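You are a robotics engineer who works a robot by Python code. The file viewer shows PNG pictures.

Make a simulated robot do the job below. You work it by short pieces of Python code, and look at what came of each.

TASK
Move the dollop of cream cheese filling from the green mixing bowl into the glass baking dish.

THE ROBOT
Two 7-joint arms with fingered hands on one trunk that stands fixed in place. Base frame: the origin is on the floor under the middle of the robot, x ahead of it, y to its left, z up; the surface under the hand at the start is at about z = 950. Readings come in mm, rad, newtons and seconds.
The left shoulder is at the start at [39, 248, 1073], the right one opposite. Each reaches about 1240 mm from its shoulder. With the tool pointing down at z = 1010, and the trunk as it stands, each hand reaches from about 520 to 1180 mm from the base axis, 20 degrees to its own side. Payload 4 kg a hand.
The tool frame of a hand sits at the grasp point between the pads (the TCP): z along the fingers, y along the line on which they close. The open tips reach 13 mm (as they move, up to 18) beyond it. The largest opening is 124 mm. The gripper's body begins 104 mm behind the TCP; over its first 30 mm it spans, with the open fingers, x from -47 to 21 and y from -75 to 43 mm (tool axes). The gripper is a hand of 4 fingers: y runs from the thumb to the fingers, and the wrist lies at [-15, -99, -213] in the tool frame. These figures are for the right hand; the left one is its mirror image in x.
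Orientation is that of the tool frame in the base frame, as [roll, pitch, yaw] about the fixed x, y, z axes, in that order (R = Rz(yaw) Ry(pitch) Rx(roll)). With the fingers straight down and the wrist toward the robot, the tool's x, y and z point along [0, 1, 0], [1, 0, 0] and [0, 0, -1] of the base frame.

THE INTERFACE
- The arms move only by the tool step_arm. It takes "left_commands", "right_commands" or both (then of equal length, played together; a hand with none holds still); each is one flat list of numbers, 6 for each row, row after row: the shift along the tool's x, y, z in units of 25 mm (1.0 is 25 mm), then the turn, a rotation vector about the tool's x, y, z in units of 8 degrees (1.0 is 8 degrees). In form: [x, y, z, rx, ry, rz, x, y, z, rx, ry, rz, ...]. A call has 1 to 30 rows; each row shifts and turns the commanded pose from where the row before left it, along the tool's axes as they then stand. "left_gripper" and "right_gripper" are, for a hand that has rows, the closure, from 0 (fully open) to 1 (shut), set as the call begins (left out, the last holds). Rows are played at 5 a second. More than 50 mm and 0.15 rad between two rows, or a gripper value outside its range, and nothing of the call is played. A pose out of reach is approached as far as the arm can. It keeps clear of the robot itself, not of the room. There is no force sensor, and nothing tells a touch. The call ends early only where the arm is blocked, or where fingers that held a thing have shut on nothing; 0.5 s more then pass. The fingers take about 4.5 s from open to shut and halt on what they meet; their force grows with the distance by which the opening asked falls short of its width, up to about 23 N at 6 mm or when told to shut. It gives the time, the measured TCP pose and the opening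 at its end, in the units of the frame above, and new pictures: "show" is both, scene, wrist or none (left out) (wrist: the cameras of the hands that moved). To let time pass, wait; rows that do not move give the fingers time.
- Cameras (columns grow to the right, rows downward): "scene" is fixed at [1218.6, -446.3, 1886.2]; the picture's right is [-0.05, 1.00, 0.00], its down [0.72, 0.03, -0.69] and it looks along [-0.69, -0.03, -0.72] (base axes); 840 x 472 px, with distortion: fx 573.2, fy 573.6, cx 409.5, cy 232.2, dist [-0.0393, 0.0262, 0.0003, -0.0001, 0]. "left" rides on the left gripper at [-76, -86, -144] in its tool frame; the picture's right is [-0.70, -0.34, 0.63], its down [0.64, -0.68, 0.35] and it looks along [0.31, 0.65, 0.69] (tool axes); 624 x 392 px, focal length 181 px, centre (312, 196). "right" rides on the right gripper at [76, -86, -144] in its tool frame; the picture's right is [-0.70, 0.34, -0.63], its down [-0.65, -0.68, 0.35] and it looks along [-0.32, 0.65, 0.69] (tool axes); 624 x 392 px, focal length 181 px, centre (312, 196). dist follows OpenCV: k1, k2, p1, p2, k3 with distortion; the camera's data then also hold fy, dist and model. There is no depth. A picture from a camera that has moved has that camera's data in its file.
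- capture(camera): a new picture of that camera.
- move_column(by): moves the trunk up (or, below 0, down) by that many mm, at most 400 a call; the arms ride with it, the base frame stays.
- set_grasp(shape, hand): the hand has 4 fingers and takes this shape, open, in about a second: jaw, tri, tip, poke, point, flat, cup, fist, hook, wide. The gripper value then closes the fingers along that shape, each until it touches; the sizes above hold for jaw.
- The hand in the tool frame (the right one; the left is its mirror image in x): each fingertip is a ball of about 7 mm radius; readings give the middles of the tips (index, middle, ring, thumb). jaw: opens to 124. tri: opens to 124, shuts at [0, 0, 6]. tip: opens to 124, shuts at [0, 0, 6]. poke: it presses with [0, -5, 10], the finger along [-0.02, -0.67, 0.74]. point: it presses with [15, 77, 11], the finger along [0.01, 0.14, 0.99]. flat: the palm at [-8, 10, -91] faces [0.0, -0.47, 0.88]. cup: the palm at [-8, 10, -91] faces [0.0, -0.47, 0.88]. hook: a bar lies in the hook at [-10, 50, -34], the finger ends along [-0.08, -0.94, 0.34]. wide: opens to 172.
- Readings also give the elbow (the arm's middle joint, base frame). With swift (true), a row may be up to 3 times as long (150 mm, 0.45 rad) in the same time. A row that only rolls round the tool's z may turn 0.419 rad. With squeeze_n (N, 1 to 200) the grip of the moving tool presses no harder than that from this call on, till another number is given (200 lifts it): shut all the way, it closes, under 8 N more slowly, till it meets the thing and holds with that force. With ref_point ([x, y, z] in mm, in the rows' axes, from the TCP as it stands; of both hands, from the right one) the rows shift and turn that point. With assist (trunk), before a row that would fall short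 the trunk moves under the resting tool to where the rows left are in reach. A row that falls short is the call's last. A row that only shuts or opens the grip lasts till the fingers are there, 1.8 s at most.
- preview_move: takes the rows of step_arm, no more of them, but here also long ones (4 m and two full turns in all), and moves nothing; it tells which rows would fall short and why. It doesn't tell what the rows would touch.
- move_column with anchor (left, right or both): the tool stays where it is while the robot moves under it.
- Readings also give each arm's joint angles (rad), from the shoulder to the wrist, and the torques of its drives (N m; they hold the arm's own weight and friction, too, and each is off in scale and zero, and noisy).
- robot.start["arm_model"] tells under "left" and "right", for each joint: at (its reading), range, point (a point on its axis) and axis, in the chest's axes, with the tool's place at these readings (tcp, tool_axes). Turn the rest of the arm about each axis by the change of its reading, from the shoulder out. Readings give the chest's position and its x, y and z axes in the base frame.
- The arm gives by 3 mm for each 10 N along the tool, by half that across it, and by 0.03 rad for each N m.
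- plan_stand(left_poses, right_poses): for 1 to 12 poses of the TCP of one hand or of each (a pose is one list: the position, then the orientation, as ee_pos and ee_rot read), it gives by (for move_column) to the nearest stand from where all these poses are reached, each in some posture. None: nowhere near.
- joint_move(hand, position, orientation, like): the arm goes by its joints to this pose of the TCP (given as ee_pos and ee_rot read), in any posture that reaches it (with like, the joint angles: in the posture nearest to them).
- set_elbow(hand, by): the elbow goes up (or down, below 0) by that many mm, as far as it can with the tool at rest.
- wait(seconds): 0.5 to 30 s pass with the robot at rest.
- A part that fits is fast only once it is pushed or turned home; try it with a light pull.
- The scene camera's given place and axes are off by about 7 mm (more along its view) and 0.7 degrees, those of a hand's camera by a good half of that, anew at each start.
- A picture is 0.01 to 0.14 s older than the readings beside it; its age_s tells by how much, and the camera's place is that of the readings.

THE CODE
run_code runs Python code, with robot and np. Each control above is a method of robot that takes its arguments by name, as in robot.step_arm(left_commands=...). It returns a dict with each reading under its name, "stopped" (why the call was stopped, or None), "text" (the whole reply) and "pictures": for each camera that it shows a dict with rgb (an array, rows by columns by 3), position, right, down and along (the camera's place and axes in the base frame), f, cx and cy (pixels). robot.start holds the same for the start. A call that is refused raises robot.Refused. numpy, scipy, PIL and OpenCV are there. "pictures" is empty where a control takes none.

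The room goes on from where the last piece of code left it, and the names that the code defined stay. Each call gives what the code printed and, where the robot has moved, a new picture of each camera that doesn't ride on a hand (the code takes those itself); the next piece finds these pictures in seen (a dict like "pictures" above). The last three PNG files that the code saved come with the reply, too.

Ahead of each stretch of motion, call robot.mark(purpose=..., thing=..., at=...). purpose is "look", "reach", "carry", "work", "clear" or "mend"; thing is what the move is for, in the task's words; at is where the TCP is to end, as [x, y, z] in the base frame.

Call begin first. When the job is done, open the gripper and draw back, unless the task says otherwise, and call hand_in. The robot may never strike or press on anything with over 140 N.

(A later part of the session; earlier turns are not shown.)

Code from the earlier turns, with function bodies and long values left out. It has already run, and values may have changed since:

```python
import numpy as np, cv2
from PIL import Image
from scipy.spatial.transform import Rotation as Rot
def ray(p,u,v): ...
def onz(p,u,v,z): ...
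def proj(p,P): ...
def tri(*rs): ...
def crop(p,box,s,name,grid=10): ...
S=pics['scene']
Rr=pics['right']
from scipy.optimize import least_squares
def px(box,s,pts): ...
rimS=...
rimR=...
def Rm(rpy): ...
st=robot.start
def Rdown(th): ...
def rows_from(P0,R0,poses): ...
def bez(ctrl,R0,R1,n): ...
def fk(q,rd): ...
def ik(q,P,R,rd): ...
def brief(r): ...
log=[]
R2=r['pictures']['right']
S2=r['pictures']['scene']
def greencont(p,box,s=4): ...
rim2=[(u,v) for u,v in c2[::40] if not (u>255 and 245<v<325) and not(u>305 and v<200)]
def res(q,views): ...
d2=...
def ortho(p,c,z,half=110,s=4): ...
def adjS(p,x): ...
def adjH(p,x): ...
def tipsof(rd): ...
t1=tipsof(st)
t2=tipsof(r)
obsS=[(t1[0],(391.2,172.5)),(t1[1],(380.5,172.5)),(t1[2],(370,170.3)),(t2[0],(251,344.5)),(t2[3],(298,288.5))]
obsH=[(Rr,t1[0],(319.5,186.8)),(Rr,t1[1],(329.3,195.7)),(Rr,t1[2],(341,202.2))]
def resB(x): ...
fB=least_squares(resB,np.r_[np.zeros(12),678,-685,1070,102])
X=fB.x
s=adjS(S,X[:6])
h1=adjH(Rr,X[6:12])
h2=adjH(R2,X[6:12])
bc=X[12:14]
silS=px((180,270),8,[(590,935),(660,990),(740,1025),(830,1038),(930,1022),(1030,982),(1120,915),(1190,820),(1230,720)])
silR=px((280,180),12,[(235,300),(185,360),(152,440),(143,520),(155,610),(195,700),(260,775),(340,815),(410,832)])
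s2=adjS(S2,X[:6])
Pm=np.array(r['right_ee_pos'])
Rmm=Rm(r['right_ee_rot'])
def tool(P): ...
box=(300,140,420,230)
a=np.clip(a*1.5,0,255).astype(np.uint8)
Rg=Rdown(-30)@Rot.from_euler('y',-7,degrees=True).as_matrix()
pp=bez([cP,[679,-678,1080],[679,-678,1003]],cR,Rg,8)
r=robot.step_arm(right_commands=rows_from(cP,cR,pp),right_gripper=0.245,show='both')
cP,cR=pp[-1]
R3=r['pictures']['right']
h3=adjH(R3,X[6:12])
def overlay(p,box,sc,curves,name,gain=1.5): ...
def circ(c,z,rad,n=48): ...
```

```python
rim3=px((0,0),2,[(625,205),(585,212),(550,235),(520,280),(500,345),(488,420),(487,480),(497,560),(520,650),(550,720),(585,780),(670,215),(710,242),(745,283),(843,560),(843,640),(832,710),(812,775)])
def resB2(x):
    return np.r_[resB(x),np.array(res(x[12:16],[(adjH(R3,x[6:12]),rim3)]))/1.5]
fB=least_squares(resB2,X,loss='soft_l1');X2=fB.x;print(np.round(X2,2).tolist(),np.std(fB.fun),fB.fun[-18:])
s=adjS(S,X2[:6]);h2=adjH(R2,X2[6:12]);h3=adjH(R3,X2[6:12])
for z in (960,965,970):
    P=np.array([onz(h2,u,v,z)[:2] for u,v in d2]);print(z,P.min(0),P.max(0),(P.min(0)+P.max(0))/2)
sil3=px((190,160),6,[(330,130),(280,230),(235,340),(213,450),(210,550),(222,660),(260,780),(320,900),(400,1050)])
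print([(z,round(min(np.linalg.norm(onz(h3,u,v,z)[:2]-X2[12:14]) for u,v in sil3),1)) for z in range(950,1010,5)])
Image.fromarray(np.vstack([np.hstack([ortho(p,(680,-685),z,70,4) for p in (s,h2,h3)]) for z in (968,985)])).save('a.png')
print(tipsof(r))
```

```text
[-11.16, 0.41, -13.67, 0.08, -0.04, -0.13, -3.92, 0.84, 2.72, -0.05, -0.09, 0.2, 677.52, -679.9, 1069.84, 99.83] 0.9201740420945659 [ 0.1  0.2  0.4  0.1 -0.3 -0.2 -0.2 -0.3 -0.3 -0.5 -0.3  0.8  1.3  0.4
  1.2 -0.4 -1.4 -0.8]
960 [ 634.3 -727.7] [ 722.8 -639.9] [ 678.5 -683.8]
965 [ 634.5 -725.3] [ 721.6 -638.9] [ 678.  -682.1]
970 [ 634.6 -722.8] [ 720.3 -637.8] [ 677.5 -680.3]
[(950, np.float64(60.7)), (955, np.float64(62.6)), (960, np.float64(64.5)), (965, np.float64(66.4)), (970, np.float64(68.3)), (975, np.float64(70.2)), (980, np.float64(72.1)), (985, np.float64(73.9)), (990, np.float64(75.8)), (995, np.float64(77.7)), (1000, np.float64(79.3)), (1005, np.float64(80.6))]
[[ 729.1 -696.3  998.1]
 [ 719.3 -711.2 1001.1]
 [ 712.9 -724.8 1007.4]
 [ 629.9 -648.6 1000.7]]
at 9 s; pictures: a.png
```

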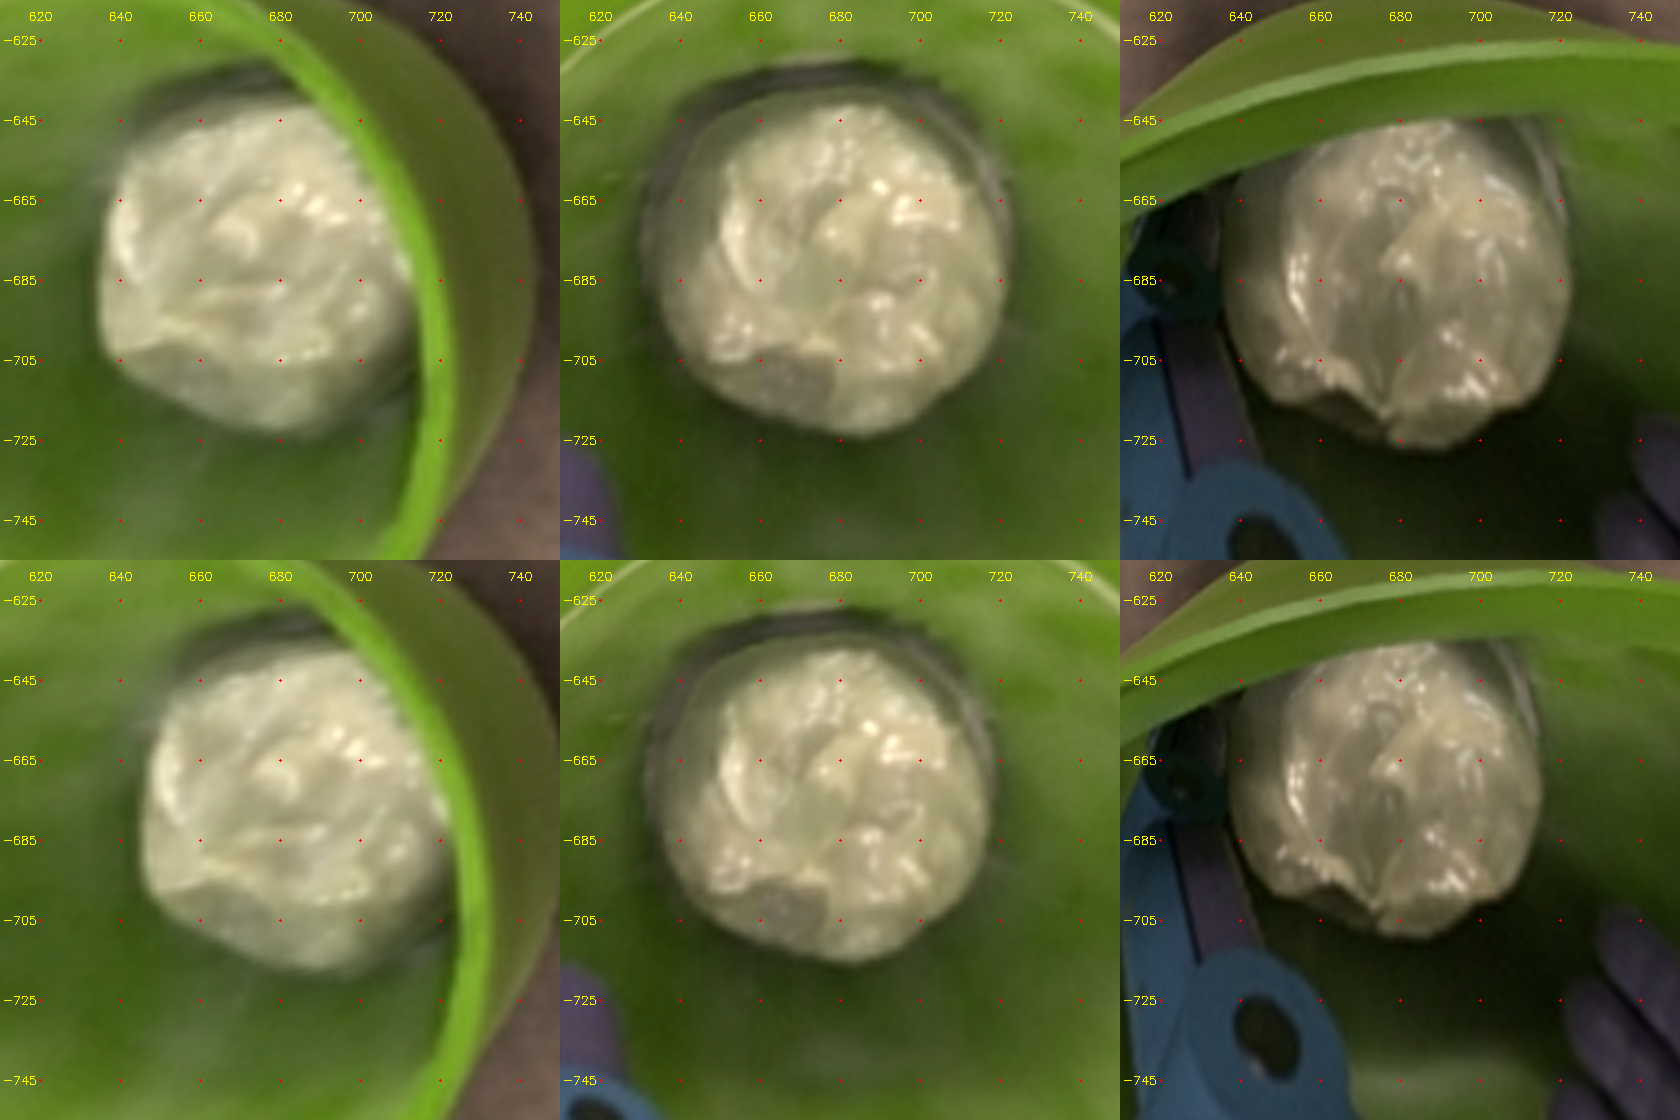

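```python
robot.mark(purpose='reach',thing='dollop of cream cheese filling',at=[679,-678,968])
pp=bez([cP,[679.6,-679.3,967]],cR,Rg,6)
r=robot.step_arm(right_commands=rows_from(cP,cR,pp),show='both');brief(r)
cP,cR=pp[-1];log.append(r)
h=adjH(r['pictures']['right'],X2[6:12]);print(tipsof(r))
overlay(h,(210,150,410,340),6,[circ((677.5,-680.5),967,43),tipsof(r)],'a.png')
overlay(adjS(r['pictures']['scene'],X2[:6]),(180,250,380,410),6,[circ(X2[12:14],X2[14],X2[15])],'r.png')
```

```text
{'stopped': None, 'clock': 10.7, 'right_ee_pos': [679.1, -674.9, 978.3], 'right_ee_rot': [3.13, 0.116, 1.053], 'right_opening': 87.6, 'right_fingertips': [[7.0, 51.2, 4.8], [-8.1, 49.5, 4.7], [-25.8, 54.0, 0.3], [-1.0, -43.4, 8.0]], 'right_elbow': [140.0, -757.2, 1117.3], 'right_joint angles': [2.236, 1.428, -1.913, 1.815, 1.103, -1.386, 0.871], 'right_joint torques': [9.17, -17.24, 7.83, -0.36, 1.93, -0.97, 0.12], 'chest position': [3.0, -3.2, 1077.1]}
[[ 726.8 -694.6  973.3]
 [ 717.9 -706.8  975.1]
 [ 713.4 -723.9  981.6]
 [ 640.5 -655.2  970. ]]
at 11 s; pictures: scene, a.png, r.png
```

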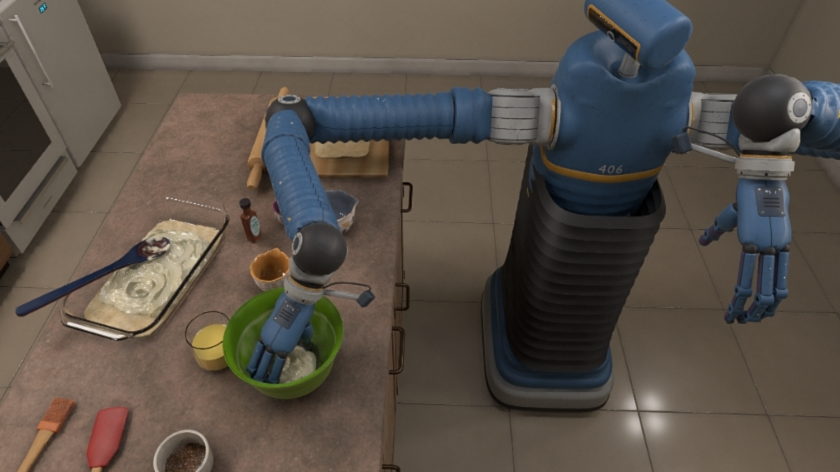

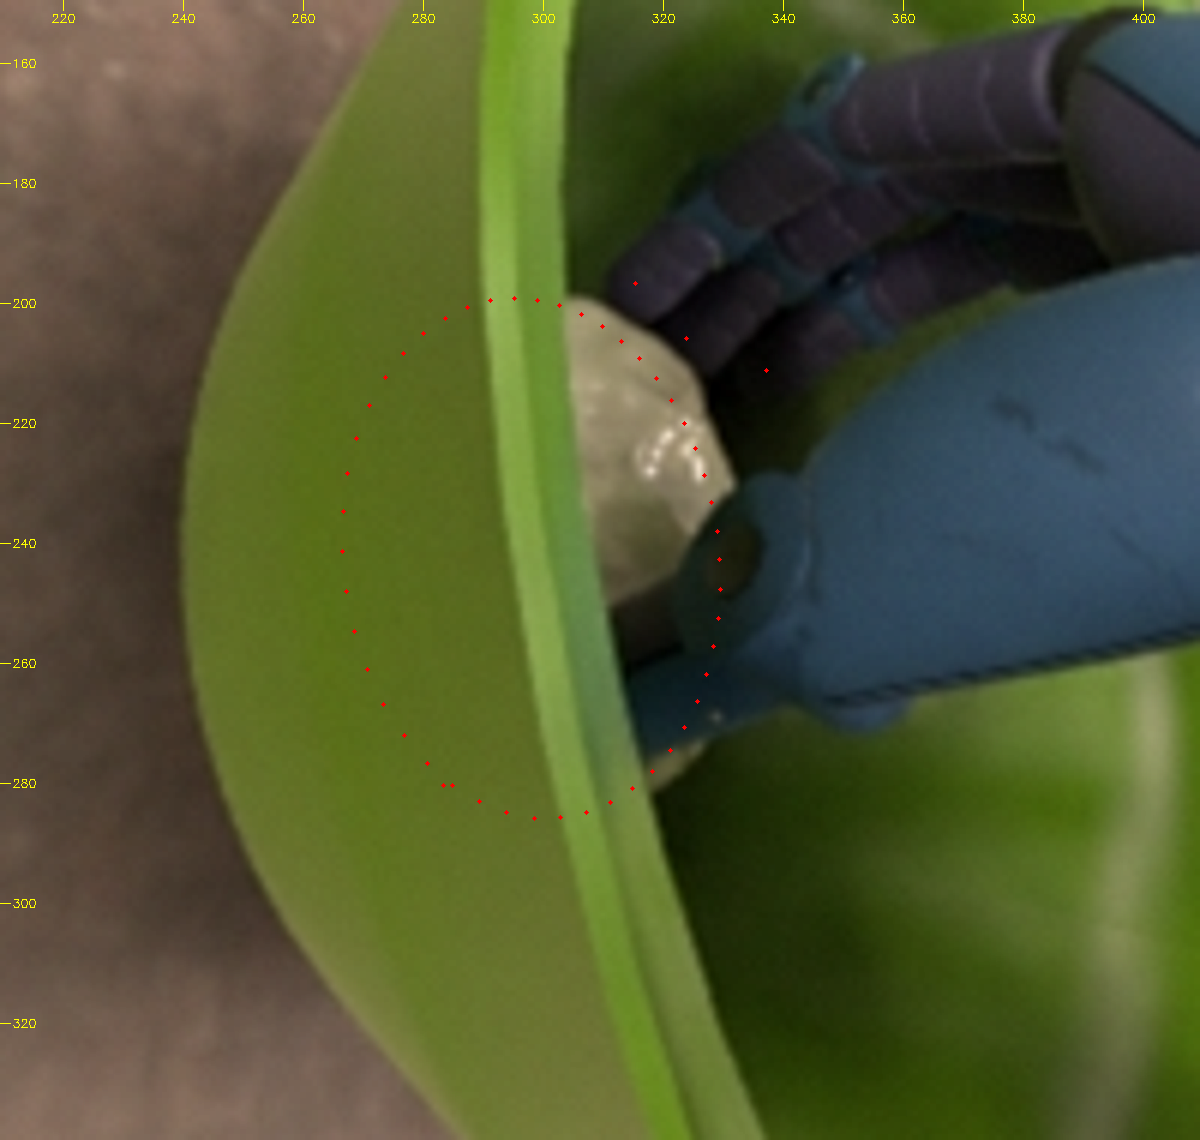

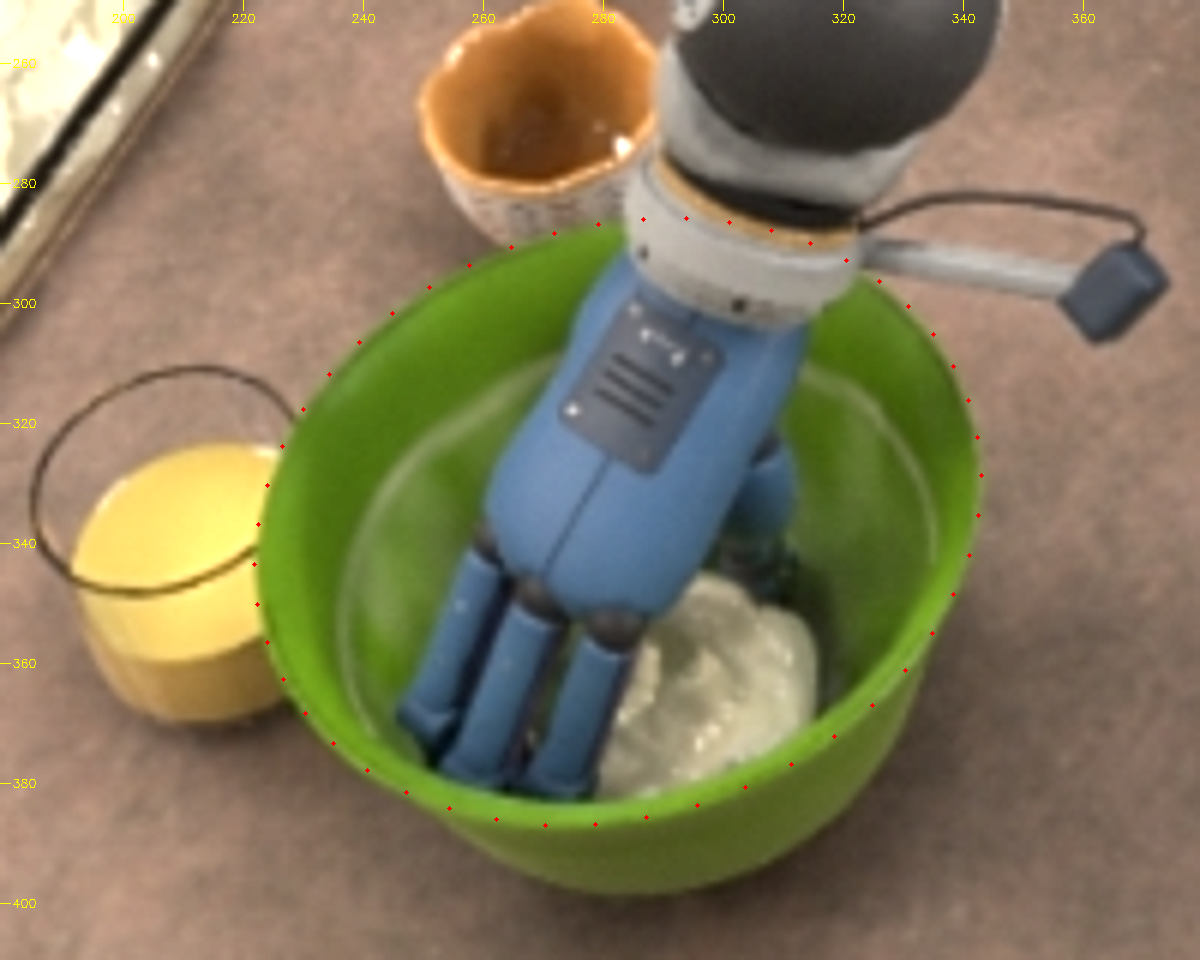

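```python
box=(255,325,335,395)
ims=[np.clip(crop(p,box,8,None,grid=10)*1.5,0,255).astype(np.uint8) for p in (S,log[1]['pictures']['scene'],r['pictures']['scene'])]
Image.fromarray(np.hstack(ims)).save('a.png')
def wrench(r1,r0):
    p,_,pts,axs=fk(r1['right_joint angles'],r1)
    J=np.cross(axs,(p-pts)/1000)
    return np.linalg.lstsq(J,np.array(r1['right_joint torques'])-np.array(r0['right_joint torques']),rcond=None)[0]
print(wrench(r,log[1]));print(r['text'])
```

```text
[ -8.3   0.5 -14.3]
clock: 10.7
left_ee_pos: [676.7, -29.2, 1248.4]
left_ee_rot: [-3.14, -0.002, 1.57]
left_opening: 123.7
left_shape: jaw
left_fingertips: [[-8.9, 68.5, 4.5], [8.1, 68.7, 4.6], [26.0, 69.1, -0.1], [0.4, -69.1, 0.8]]
left_joint angles: [2.264, 0.436, -1.468, 1.71, 1.496, -1.644, 1.267]
left_joint torques: [39.84, -3.56, 16.94, -8.25, -0.87, 0.32, -0.3]
left_elbow: [449.3, 433.9, 1330.4]
right_ee_pos: [679.1, -674.9, 978.3]
right_ee_rot: [3.13, 0.116, 1.053]
right_opening: 87.6
right_shape: jaw
right_fingertips: [[7.0, 51.2, 4.8], [-8.1, 49.5, 4.7], [-25.8, 54.0, 0.3], [-1.0, -43.4, 8.0]]
right_joint angles: [2.236, 1.428, -1.913, 1.815, 1.103, -1.386, 0.871]
right_joint torques: [9.17, -17.24, 7.83, -0.36, 1.93, -0.97, 0.12]
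right_elbow: [140.0, -757.2, 1117.3]
right joints allow a turn about the tool's z of: [1.92, -3.142]
trunk travel left (down, up): [-236.0, 242.0]
chest position: [3.0, -3.2, 1077.1]
chest axes: [[0.9897, 0.0003, -0.1434], [0.0, 1.0, 0.0023], [0.1434, -0.0022, 0.9897]]
at 11 s; pictures: a.png
```

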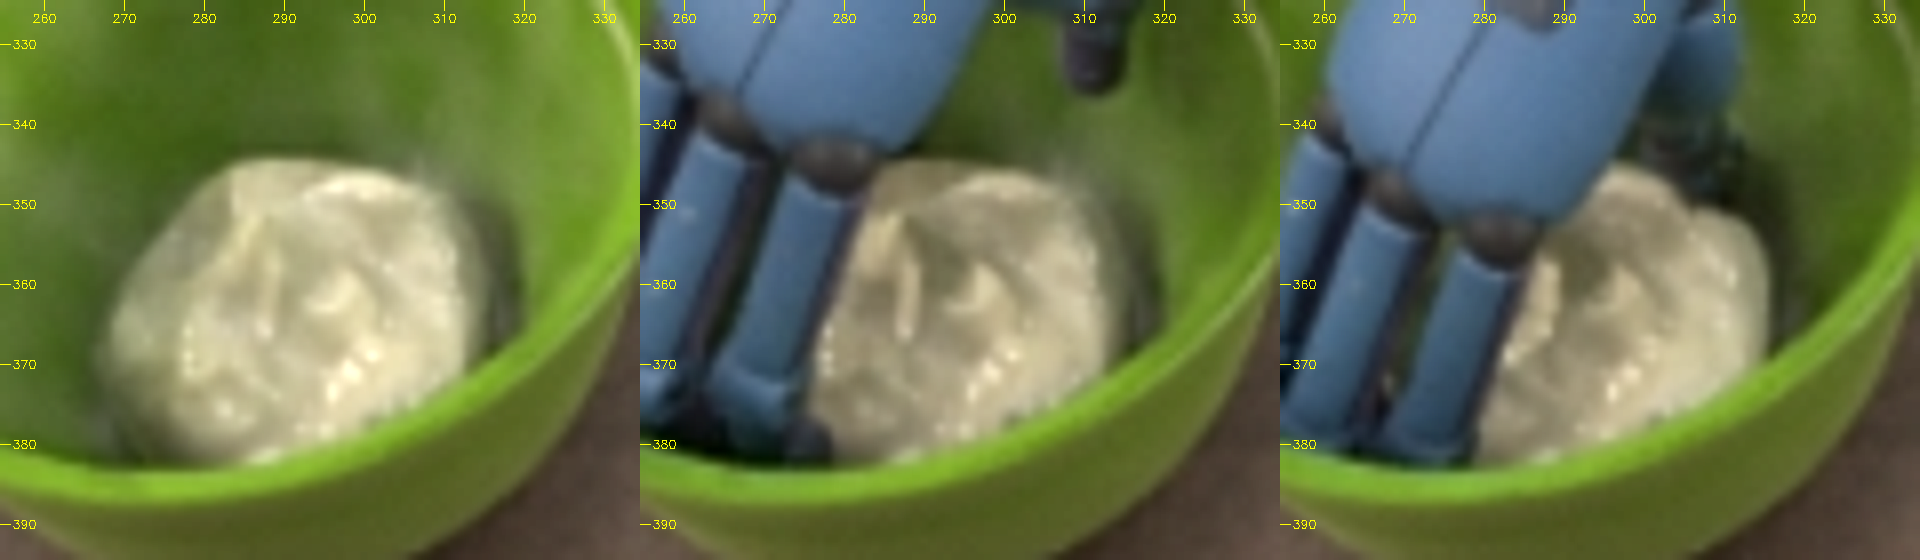

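```python
print(robot.preview_move(right_commands=[0,0,0,0,0,0])['text']);print(tipsof(r))
```

```text
every row is in reach
right fingertips at the last pose, as now bent (base frame): [[726.0, -697.0, 964.0], [717.0, -710.0, 966.0], [713.0, -726.0, 973.0], [640.0, -658.0, 962.0]]
[[ 726.8 -694.6  973.3]
 [ 717.9 -706.8  975.1]
 [ 713.4 -723.9  981.6]
 [ 640.5 -655.2  970. ]]
at 11 s; pictures: scene
```

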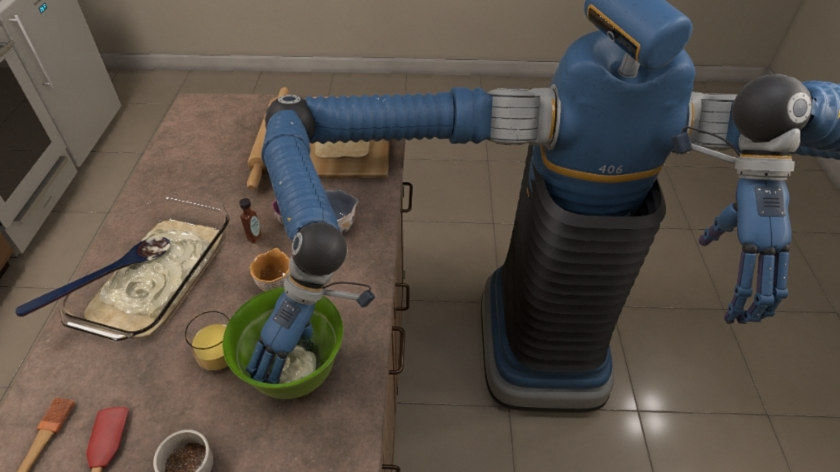

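```python
cP=np.array([678.6,-677.6,969.4])
robot.mark(purpose='reach',thing='dollop of cream cheese filling',at=[679,-677,973])
pp=bez([cP,cP+[0,0.5,3]],cR,cR,3);pp+= [pp[-1]]*4
r=robot.step_arm(right_commands=rows_from(cP,cR,pp),right_gripper=0.51,squeeze_n=10,show='both');brief(r)
cP,cR=pp[-1];log.append(r)
def look(r):
    h=adjH(r['pictures']['right'],X2[6:12]);print(tipsof(r))
    overlay(h,(210,150,410,340),5,[tipsof(r)],'a.png',1.3)
    sc=adjS(r['pictures']['scene'],X2[:6]);u,v=proj(sc,r['right_ee_pos'])[0].astype(int)
    overlay(sc,(u-70,v-70,u+70,v+50),8,[tipsof(r)],'r.png',1.3)
look(r);print(wrench(r,log[1]))
```

```text
{'stopped': None, 'clock': 13.3, 'right_ee_pos': [680.3, -675.3, 973.0], 'right_ee_rot': [3.141, 0.117, 1.051], 'right_opening': 53.9, 'right_fingertips': [[6.7, 32.1, 3.9], [-9.0, 34.2, 4.0], [-25.3, 29.2, 0.2], [0.3, -35.8, 5.2]], 'right_elbow': [140.0, -757.2, 1117.3], 'right_joint angles': [2.234, 1.428, -1.913, 1.813, 1.112, -1.391, 0.871], 'right_joint torques': [17.09, -20.36, 15.68, -1.47, -0.48, 0.17, 0.06], 'chest position': [5.3, -4.2, 1077.8]}
[[ 711.2 -685.9  968.4]
 [ 705.3 -700.4  970.1]
 [ 693.2 -711.6  975.8]
 [ 649.1 -657.8  967.8]]
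[-5.1 -0.9 -1.8]
at 13 s; pictures: scene, a.png, r.png
```

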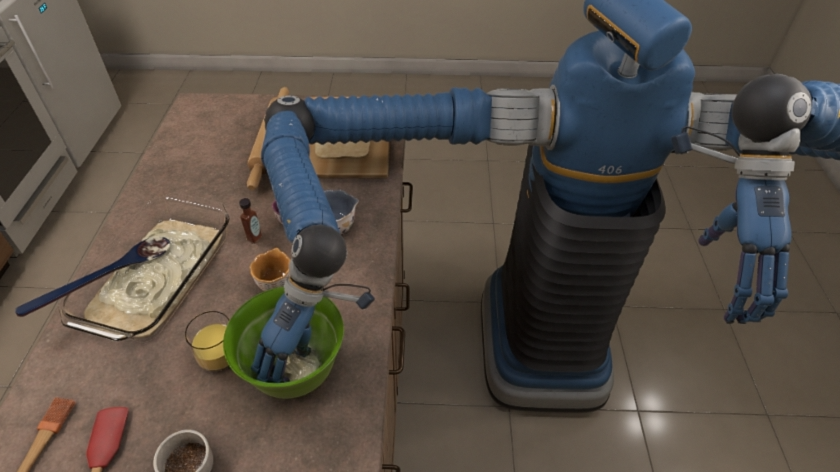

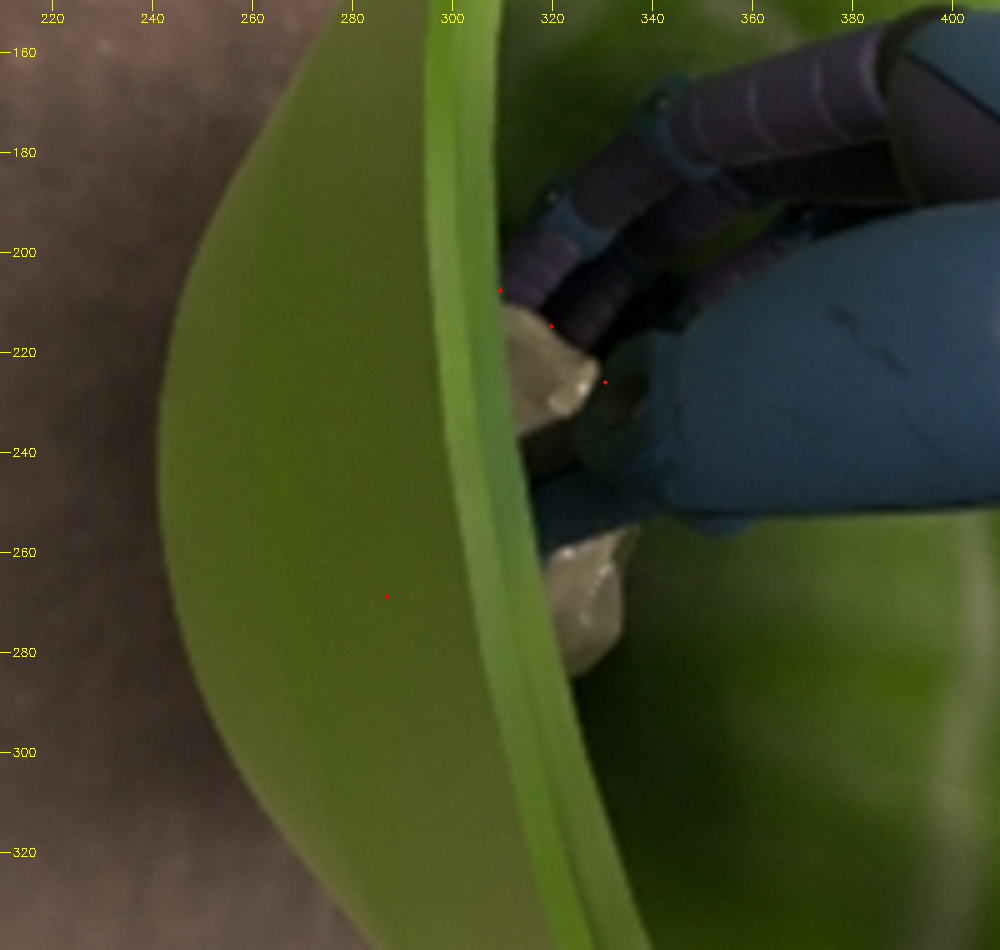

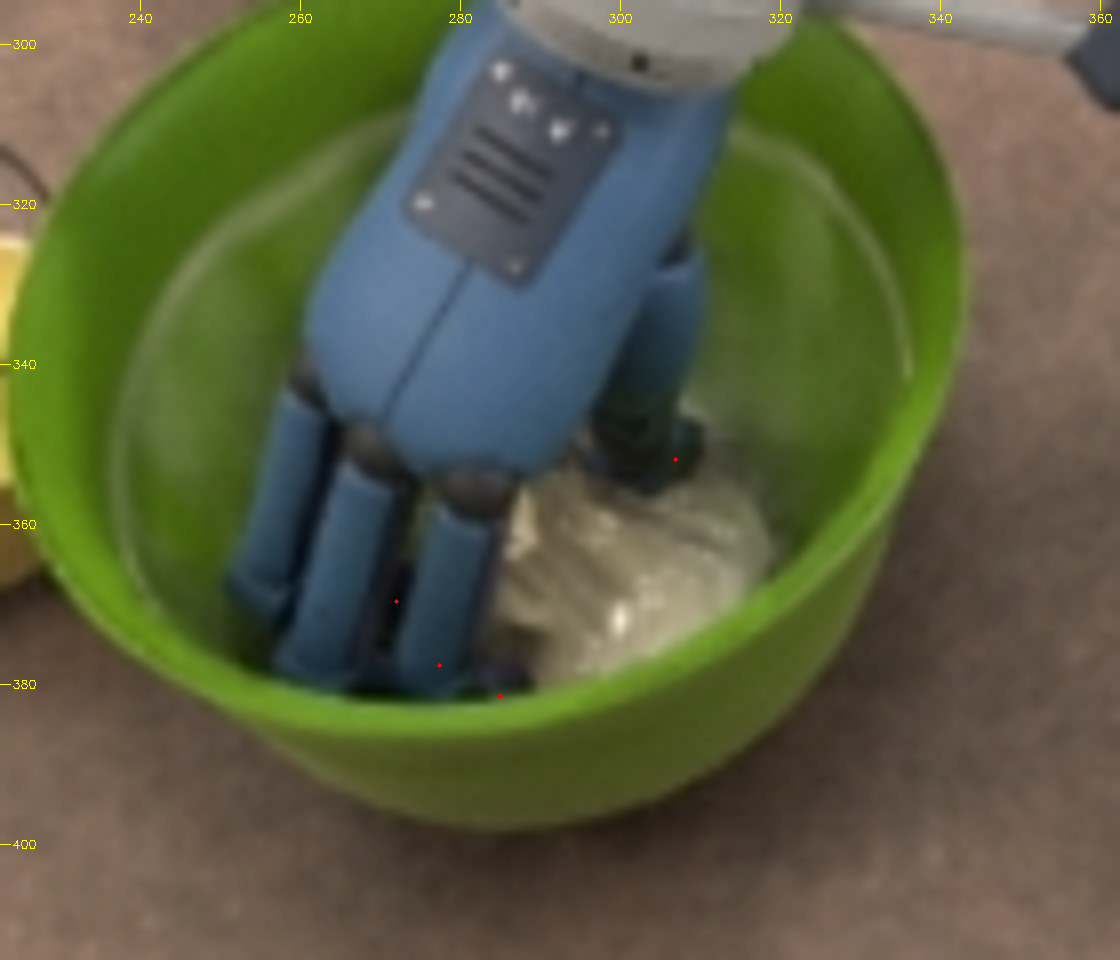

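```python
robot.mark(purpose='carry',thing='dollop of cream cheese filling',at=[680,-677,1025])
cP=np.array(r['right_ee_pos']);cR=Rm(r['right_ee_rot'])
pp=bez([cP,[680,-677,1025]],cR,cR,7)
r=robot.step_arm(right_commands=rows_from(cP,cR,pp),show='both');brief(r)
cP,cR=pp[-1];log.append(r);look(r);print(wrench(r,log[1]))
```

```text
{'stopped': None, 'clock': 15.1, 'right_ee_pos': [678.3, -678.3, 1026.2], 'right_ee_rot': [3.14, 0.122, 1.051], 'right_opening': 59.5, 'right_fingertips': [[8.4, 38.7, 5.2], [-9.5, 38.3, 5.3], [-25.2, 38.3, 0.4], [0.7, -37.5, 6.2]], 'right_elbow': [146.3, -755.8, 1130.1], 'right_joint angles': [2.26, 1.405, -1.85, 1.785, 1.141, -1.464, 0.822], 'right_joint torques': [18.55, -22.45, 16.94, -2.24, -0.89, 0.27, 0.13], 'chest position': [5.4, -4.4, 1077.7]}
[[ 715.7 -690.8 1020.1]
 [ 706.5 -706.1 1022.2]
 [ 699.1 -719.1 1028.9]
 [ 645.7 -659.7 1019.9]]
[-1.1 -1.1 -0.2]
at 15 s; pictures: scene, a.png, r.png
```

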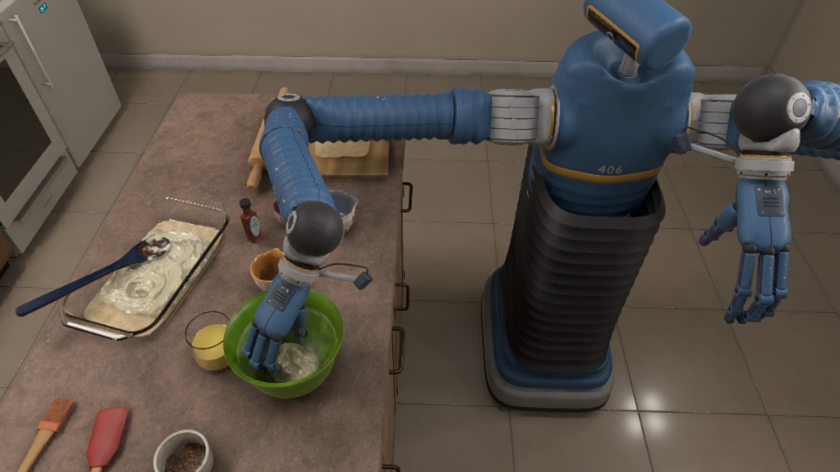

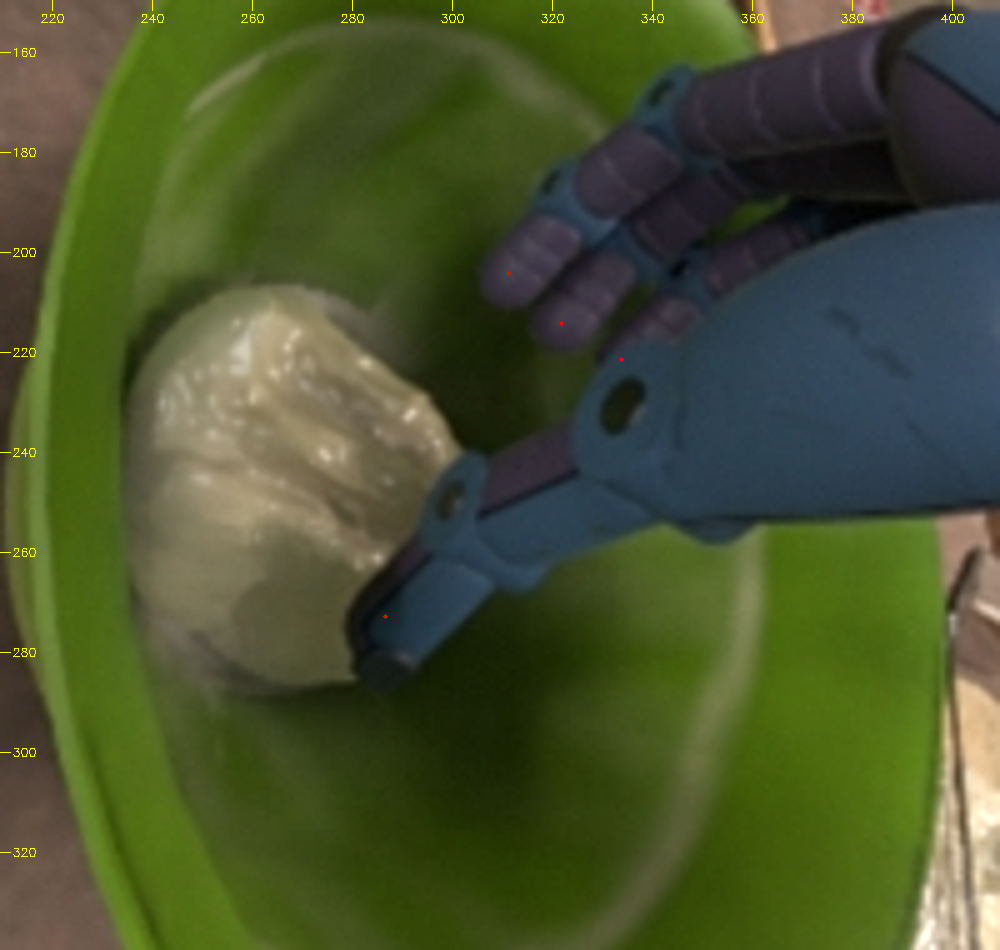

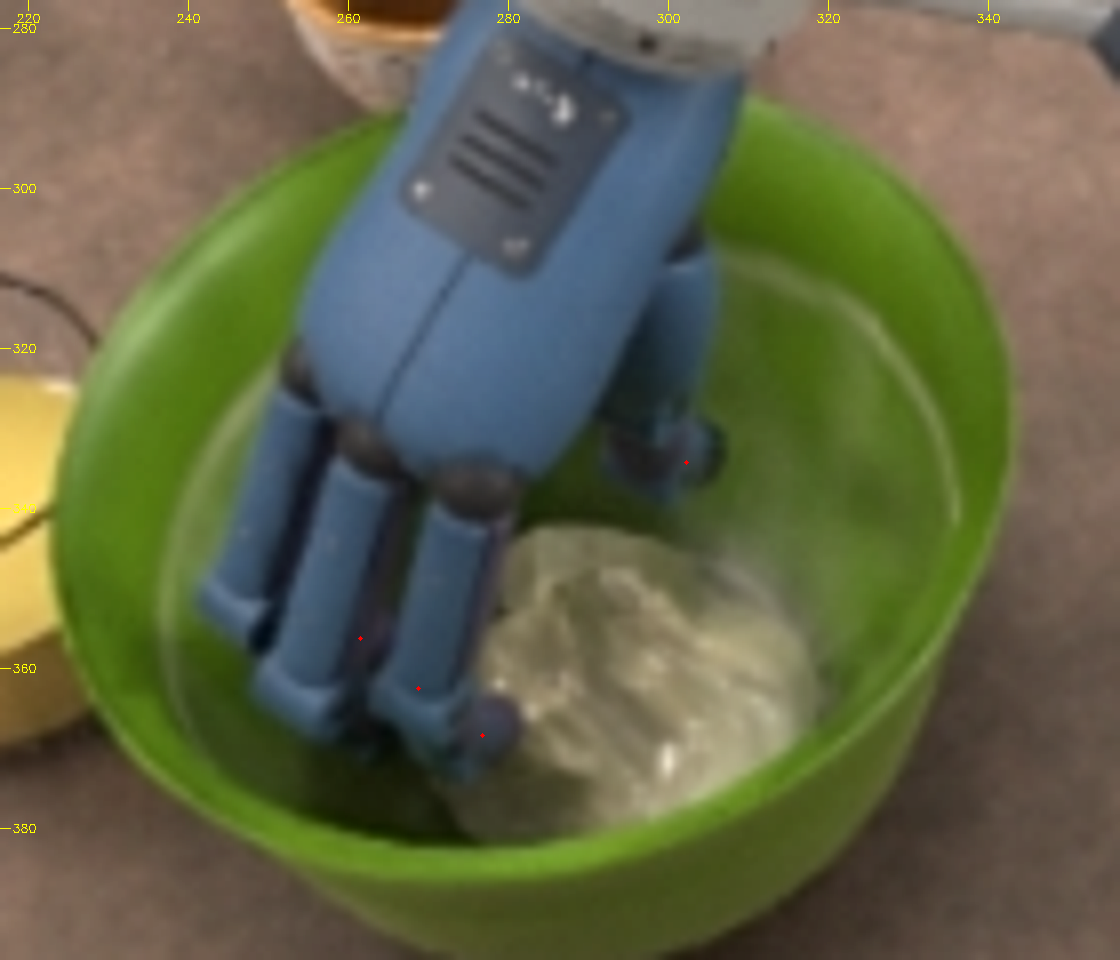

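```python
c1=robot.capture(camera='right');c2=robot.capture(camera='scene');print(c2.get('clock'))
h=adjH(c1['pictures']['right'],X2[6:12]);sc=adjS(c2['pictures']['scene'],X2[:6])
Image.fromarray(np.vstack([np.hstack([ortho(p,(680,-685),z,70,4) for z in (960,975,990)]) for p in (sc,h)])).save('a.png')
box=(220,190,330,300)
Image.fromarray(np.hstack([np.clip(crop(p,box,8,None)*1.4,0,255).astype(np.uint8) for p in (r['pictures']['right'],h)])).save('r.png')
crop(h,(0,0,624,392),2,'l.png',grid=50);
```

```text
None
at 15 s; pictures: a.png, r.png, l.png
```

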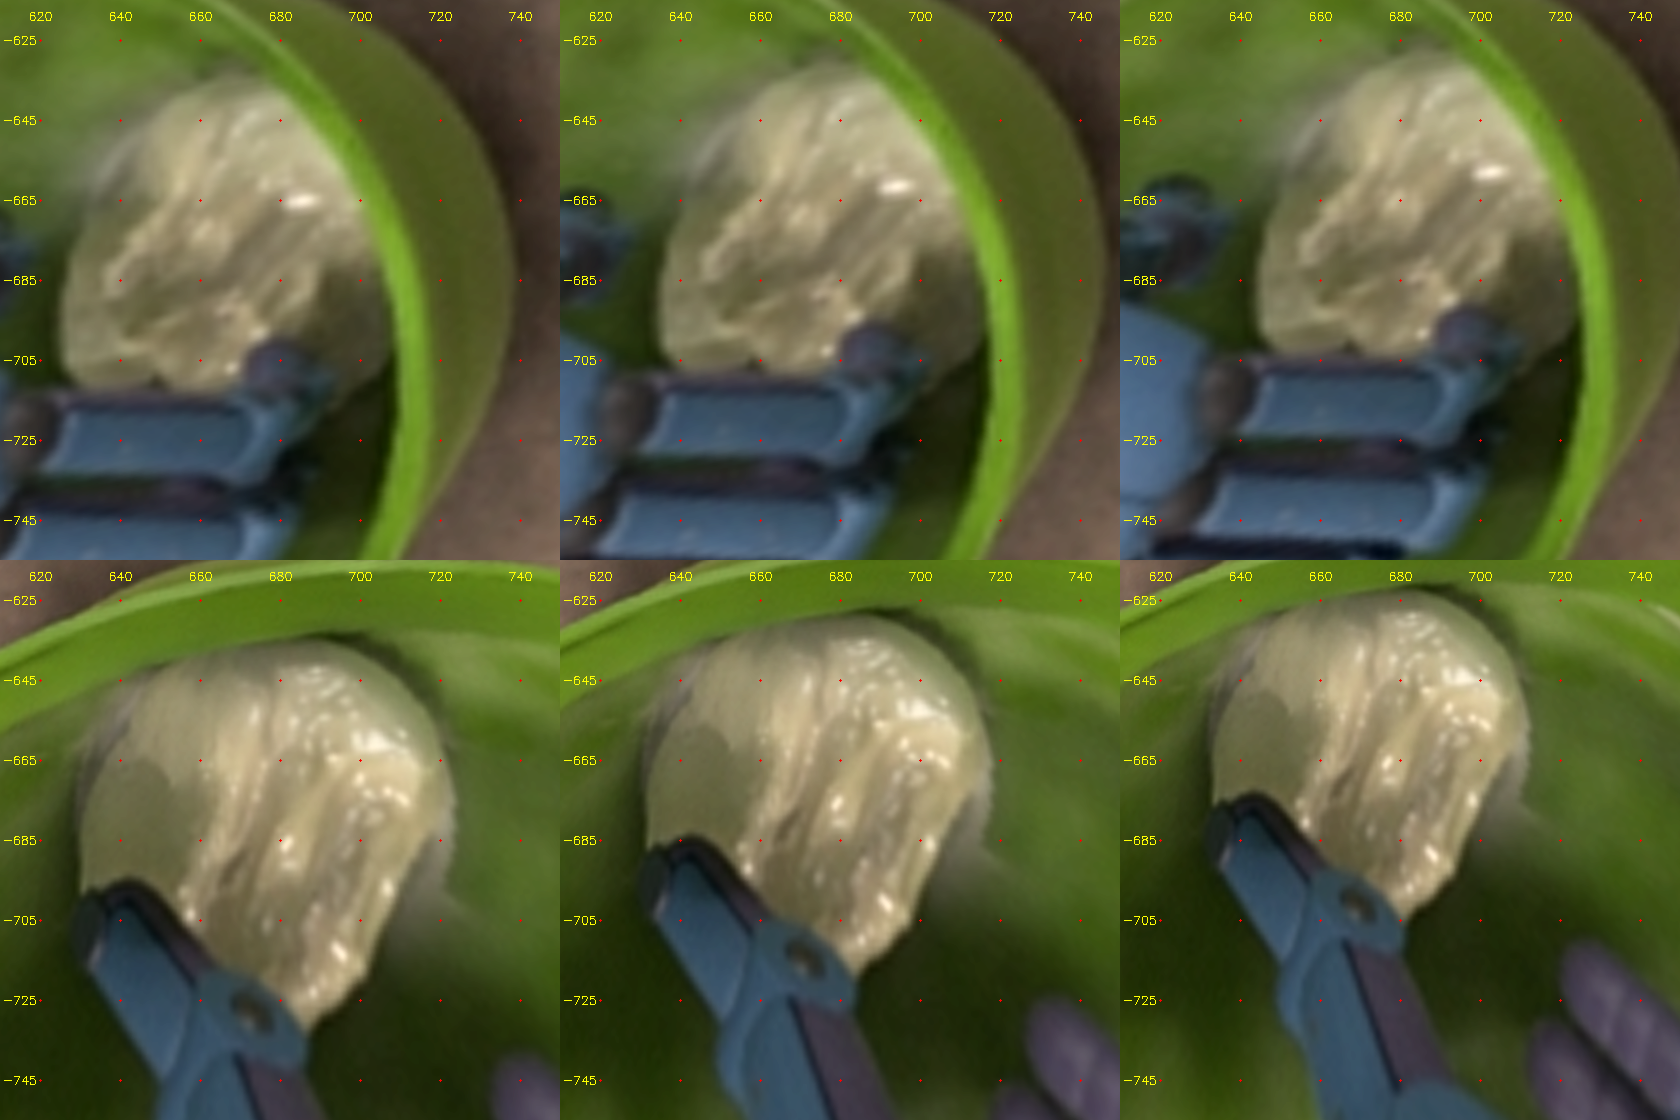

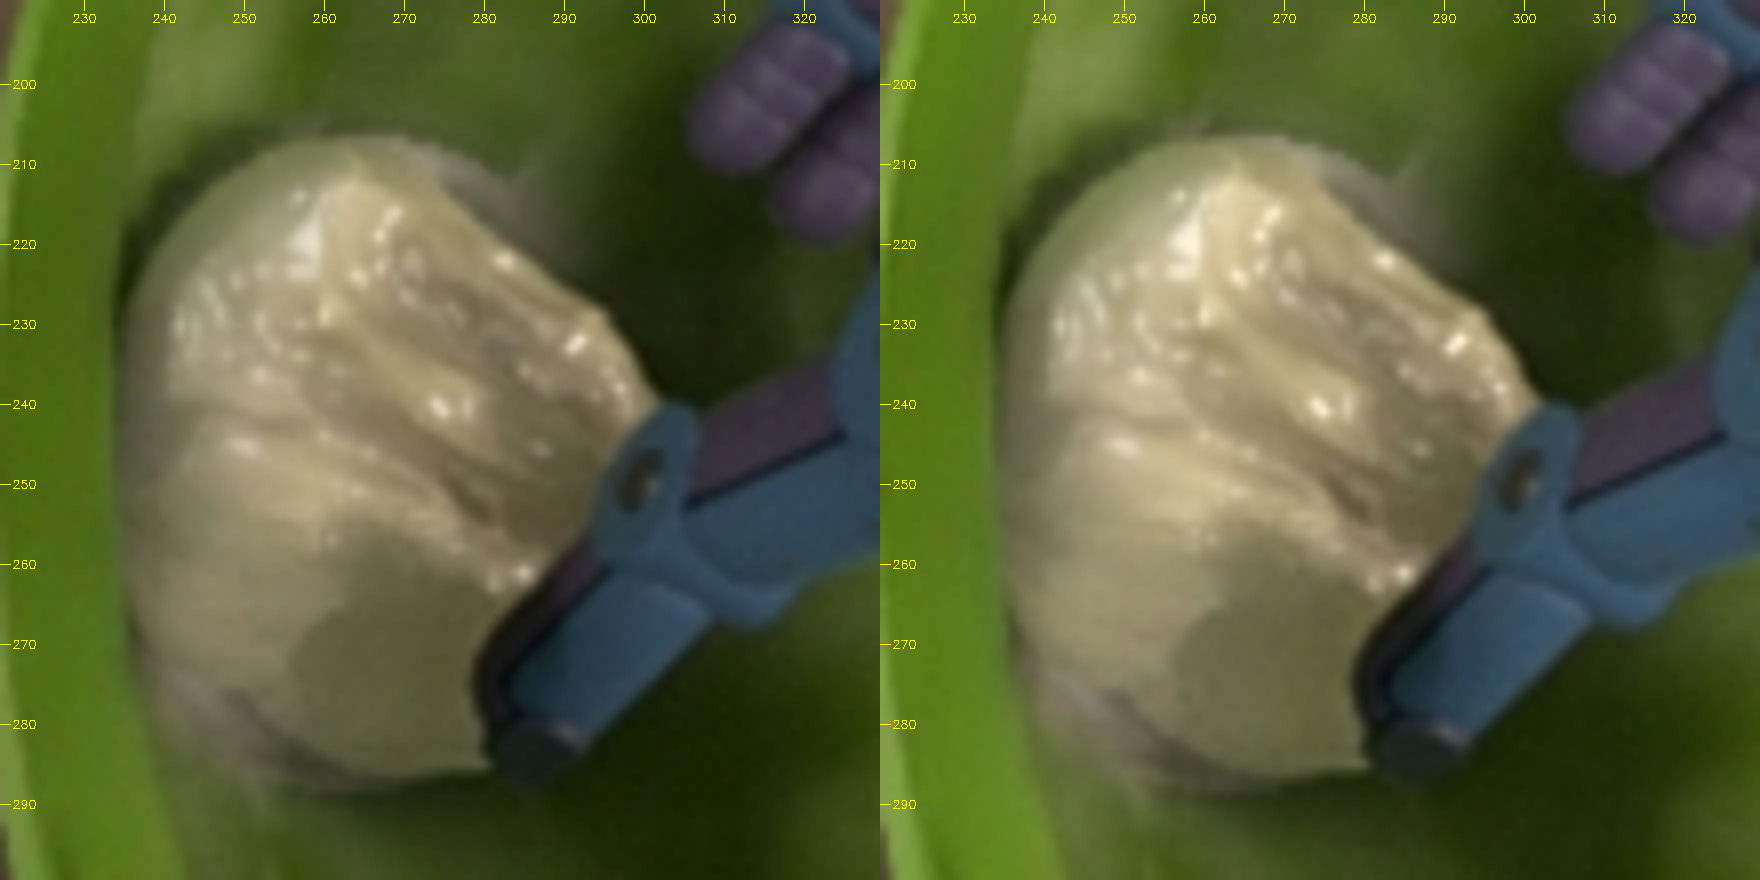

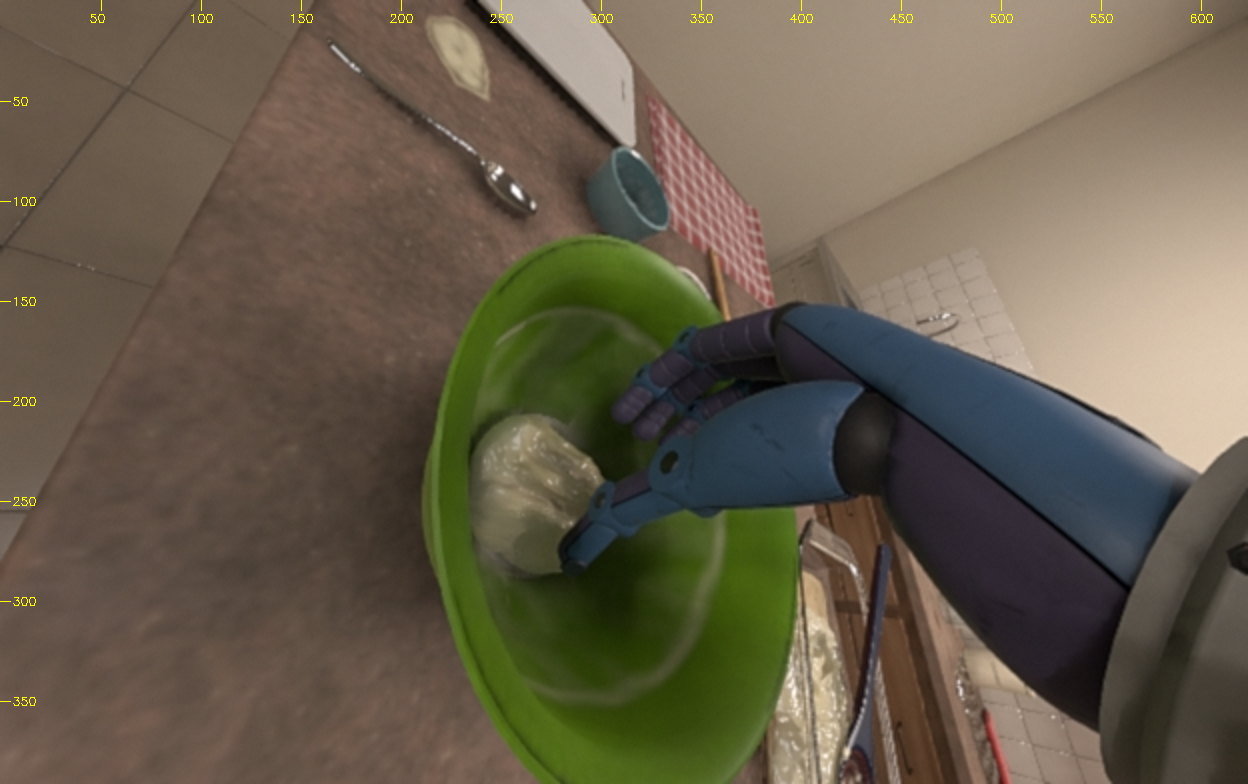

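```python
s=adjS(S,X2[:6]);h1=adjH(Rr,X2[6:12]);h4=h
rim4=px((0,0),2,[(590,236),(550,243),(510,270),(475,315),(450,375),(437,440),(436,500),(445,575),(470,660),(505,725),(555,780),(640,244),(680,268),(715,305),(797,540),(795,620),(780,700),(755,760)])
f=least_squares(res,[678,-680,1070,100],args=([(h4,rim4)],));print(f.x)
f=least_squares(lambda q:res(np.r_[q,X2[14],X2[15]],[(h4,rim4)]),[678,-680]);print('bowl now',f.x,np.std(f.fun))
print('cap',tri(ray(s,245,202.5),ray(h1,329.5,381)))
print('spoon end',tri(ray(s,18,311),ray(h1,406,311.5),ray(h2,423,276),ray(h3,452.5,274),ray(h4,442,273)))
gl=px((180,270),8,[(260,330),(150,360),(70,430),(43,510),(80,595),(180,632),(280,608),(340,572),(390,395),(340,348)])
for z in (1020,1030,1040,1050):
    f=least_squares(lambda q:res(np.r_[q[:2],z,q[2]],[(s,gl)]),[660,-835,40]);print(z,f.x)
def ortho2(p,x0,x1,y0,y1,z,sc=2):
    Xg,Yg=np.meshgrid(np.arange(x0,x1,1/sc),np.arange(y1,y0,-1/sc))
    uv=proj(p,np.c_[Xg.ravel(),Yg.ravel(),np.full(Xg.size,z)]).astype(np.float32)
    a=cv2.remap(p['rgb'],uv[:,0].reshape(Xg.shape),uv[:,1].reshape(Xg.shape),cv2.INTER_CUBIC)
    for x in range(x0,x1,50):
        cv2.putText(a,str(x),(int((x-x0)*sc),12),0,.4,(255,255,0),1)
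        for y in range(y0,y1,50):
            cv2.circle(a,(int((x-x0)*sc),int((y1-y)*sc)),2,(255,0,0),-1);cv2.putText(a,str(y),(0,int((y1-y)*sc)),0,.4,(255,255,0),1)
    return a
Image.fromarray(np.vstack([np.hstack([ortho2(p,250,750,-1250,-700,z,1.3) for p in (s,h1,h2)]) for z in (975,1005)])).save('a.png')
crop(log[2]['pictures']['right'],(0,0,624,392),2,'l.png',grid=50);
```

```text
[ 649.9 -554.1 1154.6    0. ]
bowl now [ 676.9 -681.5] 1.2215837058220258
cap (array([ 354.3, -826.6, 1059.1]), [np.float64(0.6440363649987171), np.float64(0.6440363649984022)])
spoon end (array([  628.2, -1185. ,  1030. ]), [np.float64(0.32031416183328565), np.float64(2.339182825823499), np.float64(0.4182069823482473), np.float64(1.4613289106441512), np.float64(3.0416398070996045)])
1020 [ 643.3 -830.9   39.8]
1030 [ 649.9 -826.4   39.3]
1040 [ 656.5 -821.9   38.9]
1050 [ 663.1 -817.3   38.4]
at 15 s; pictures: a.png, l.png
```

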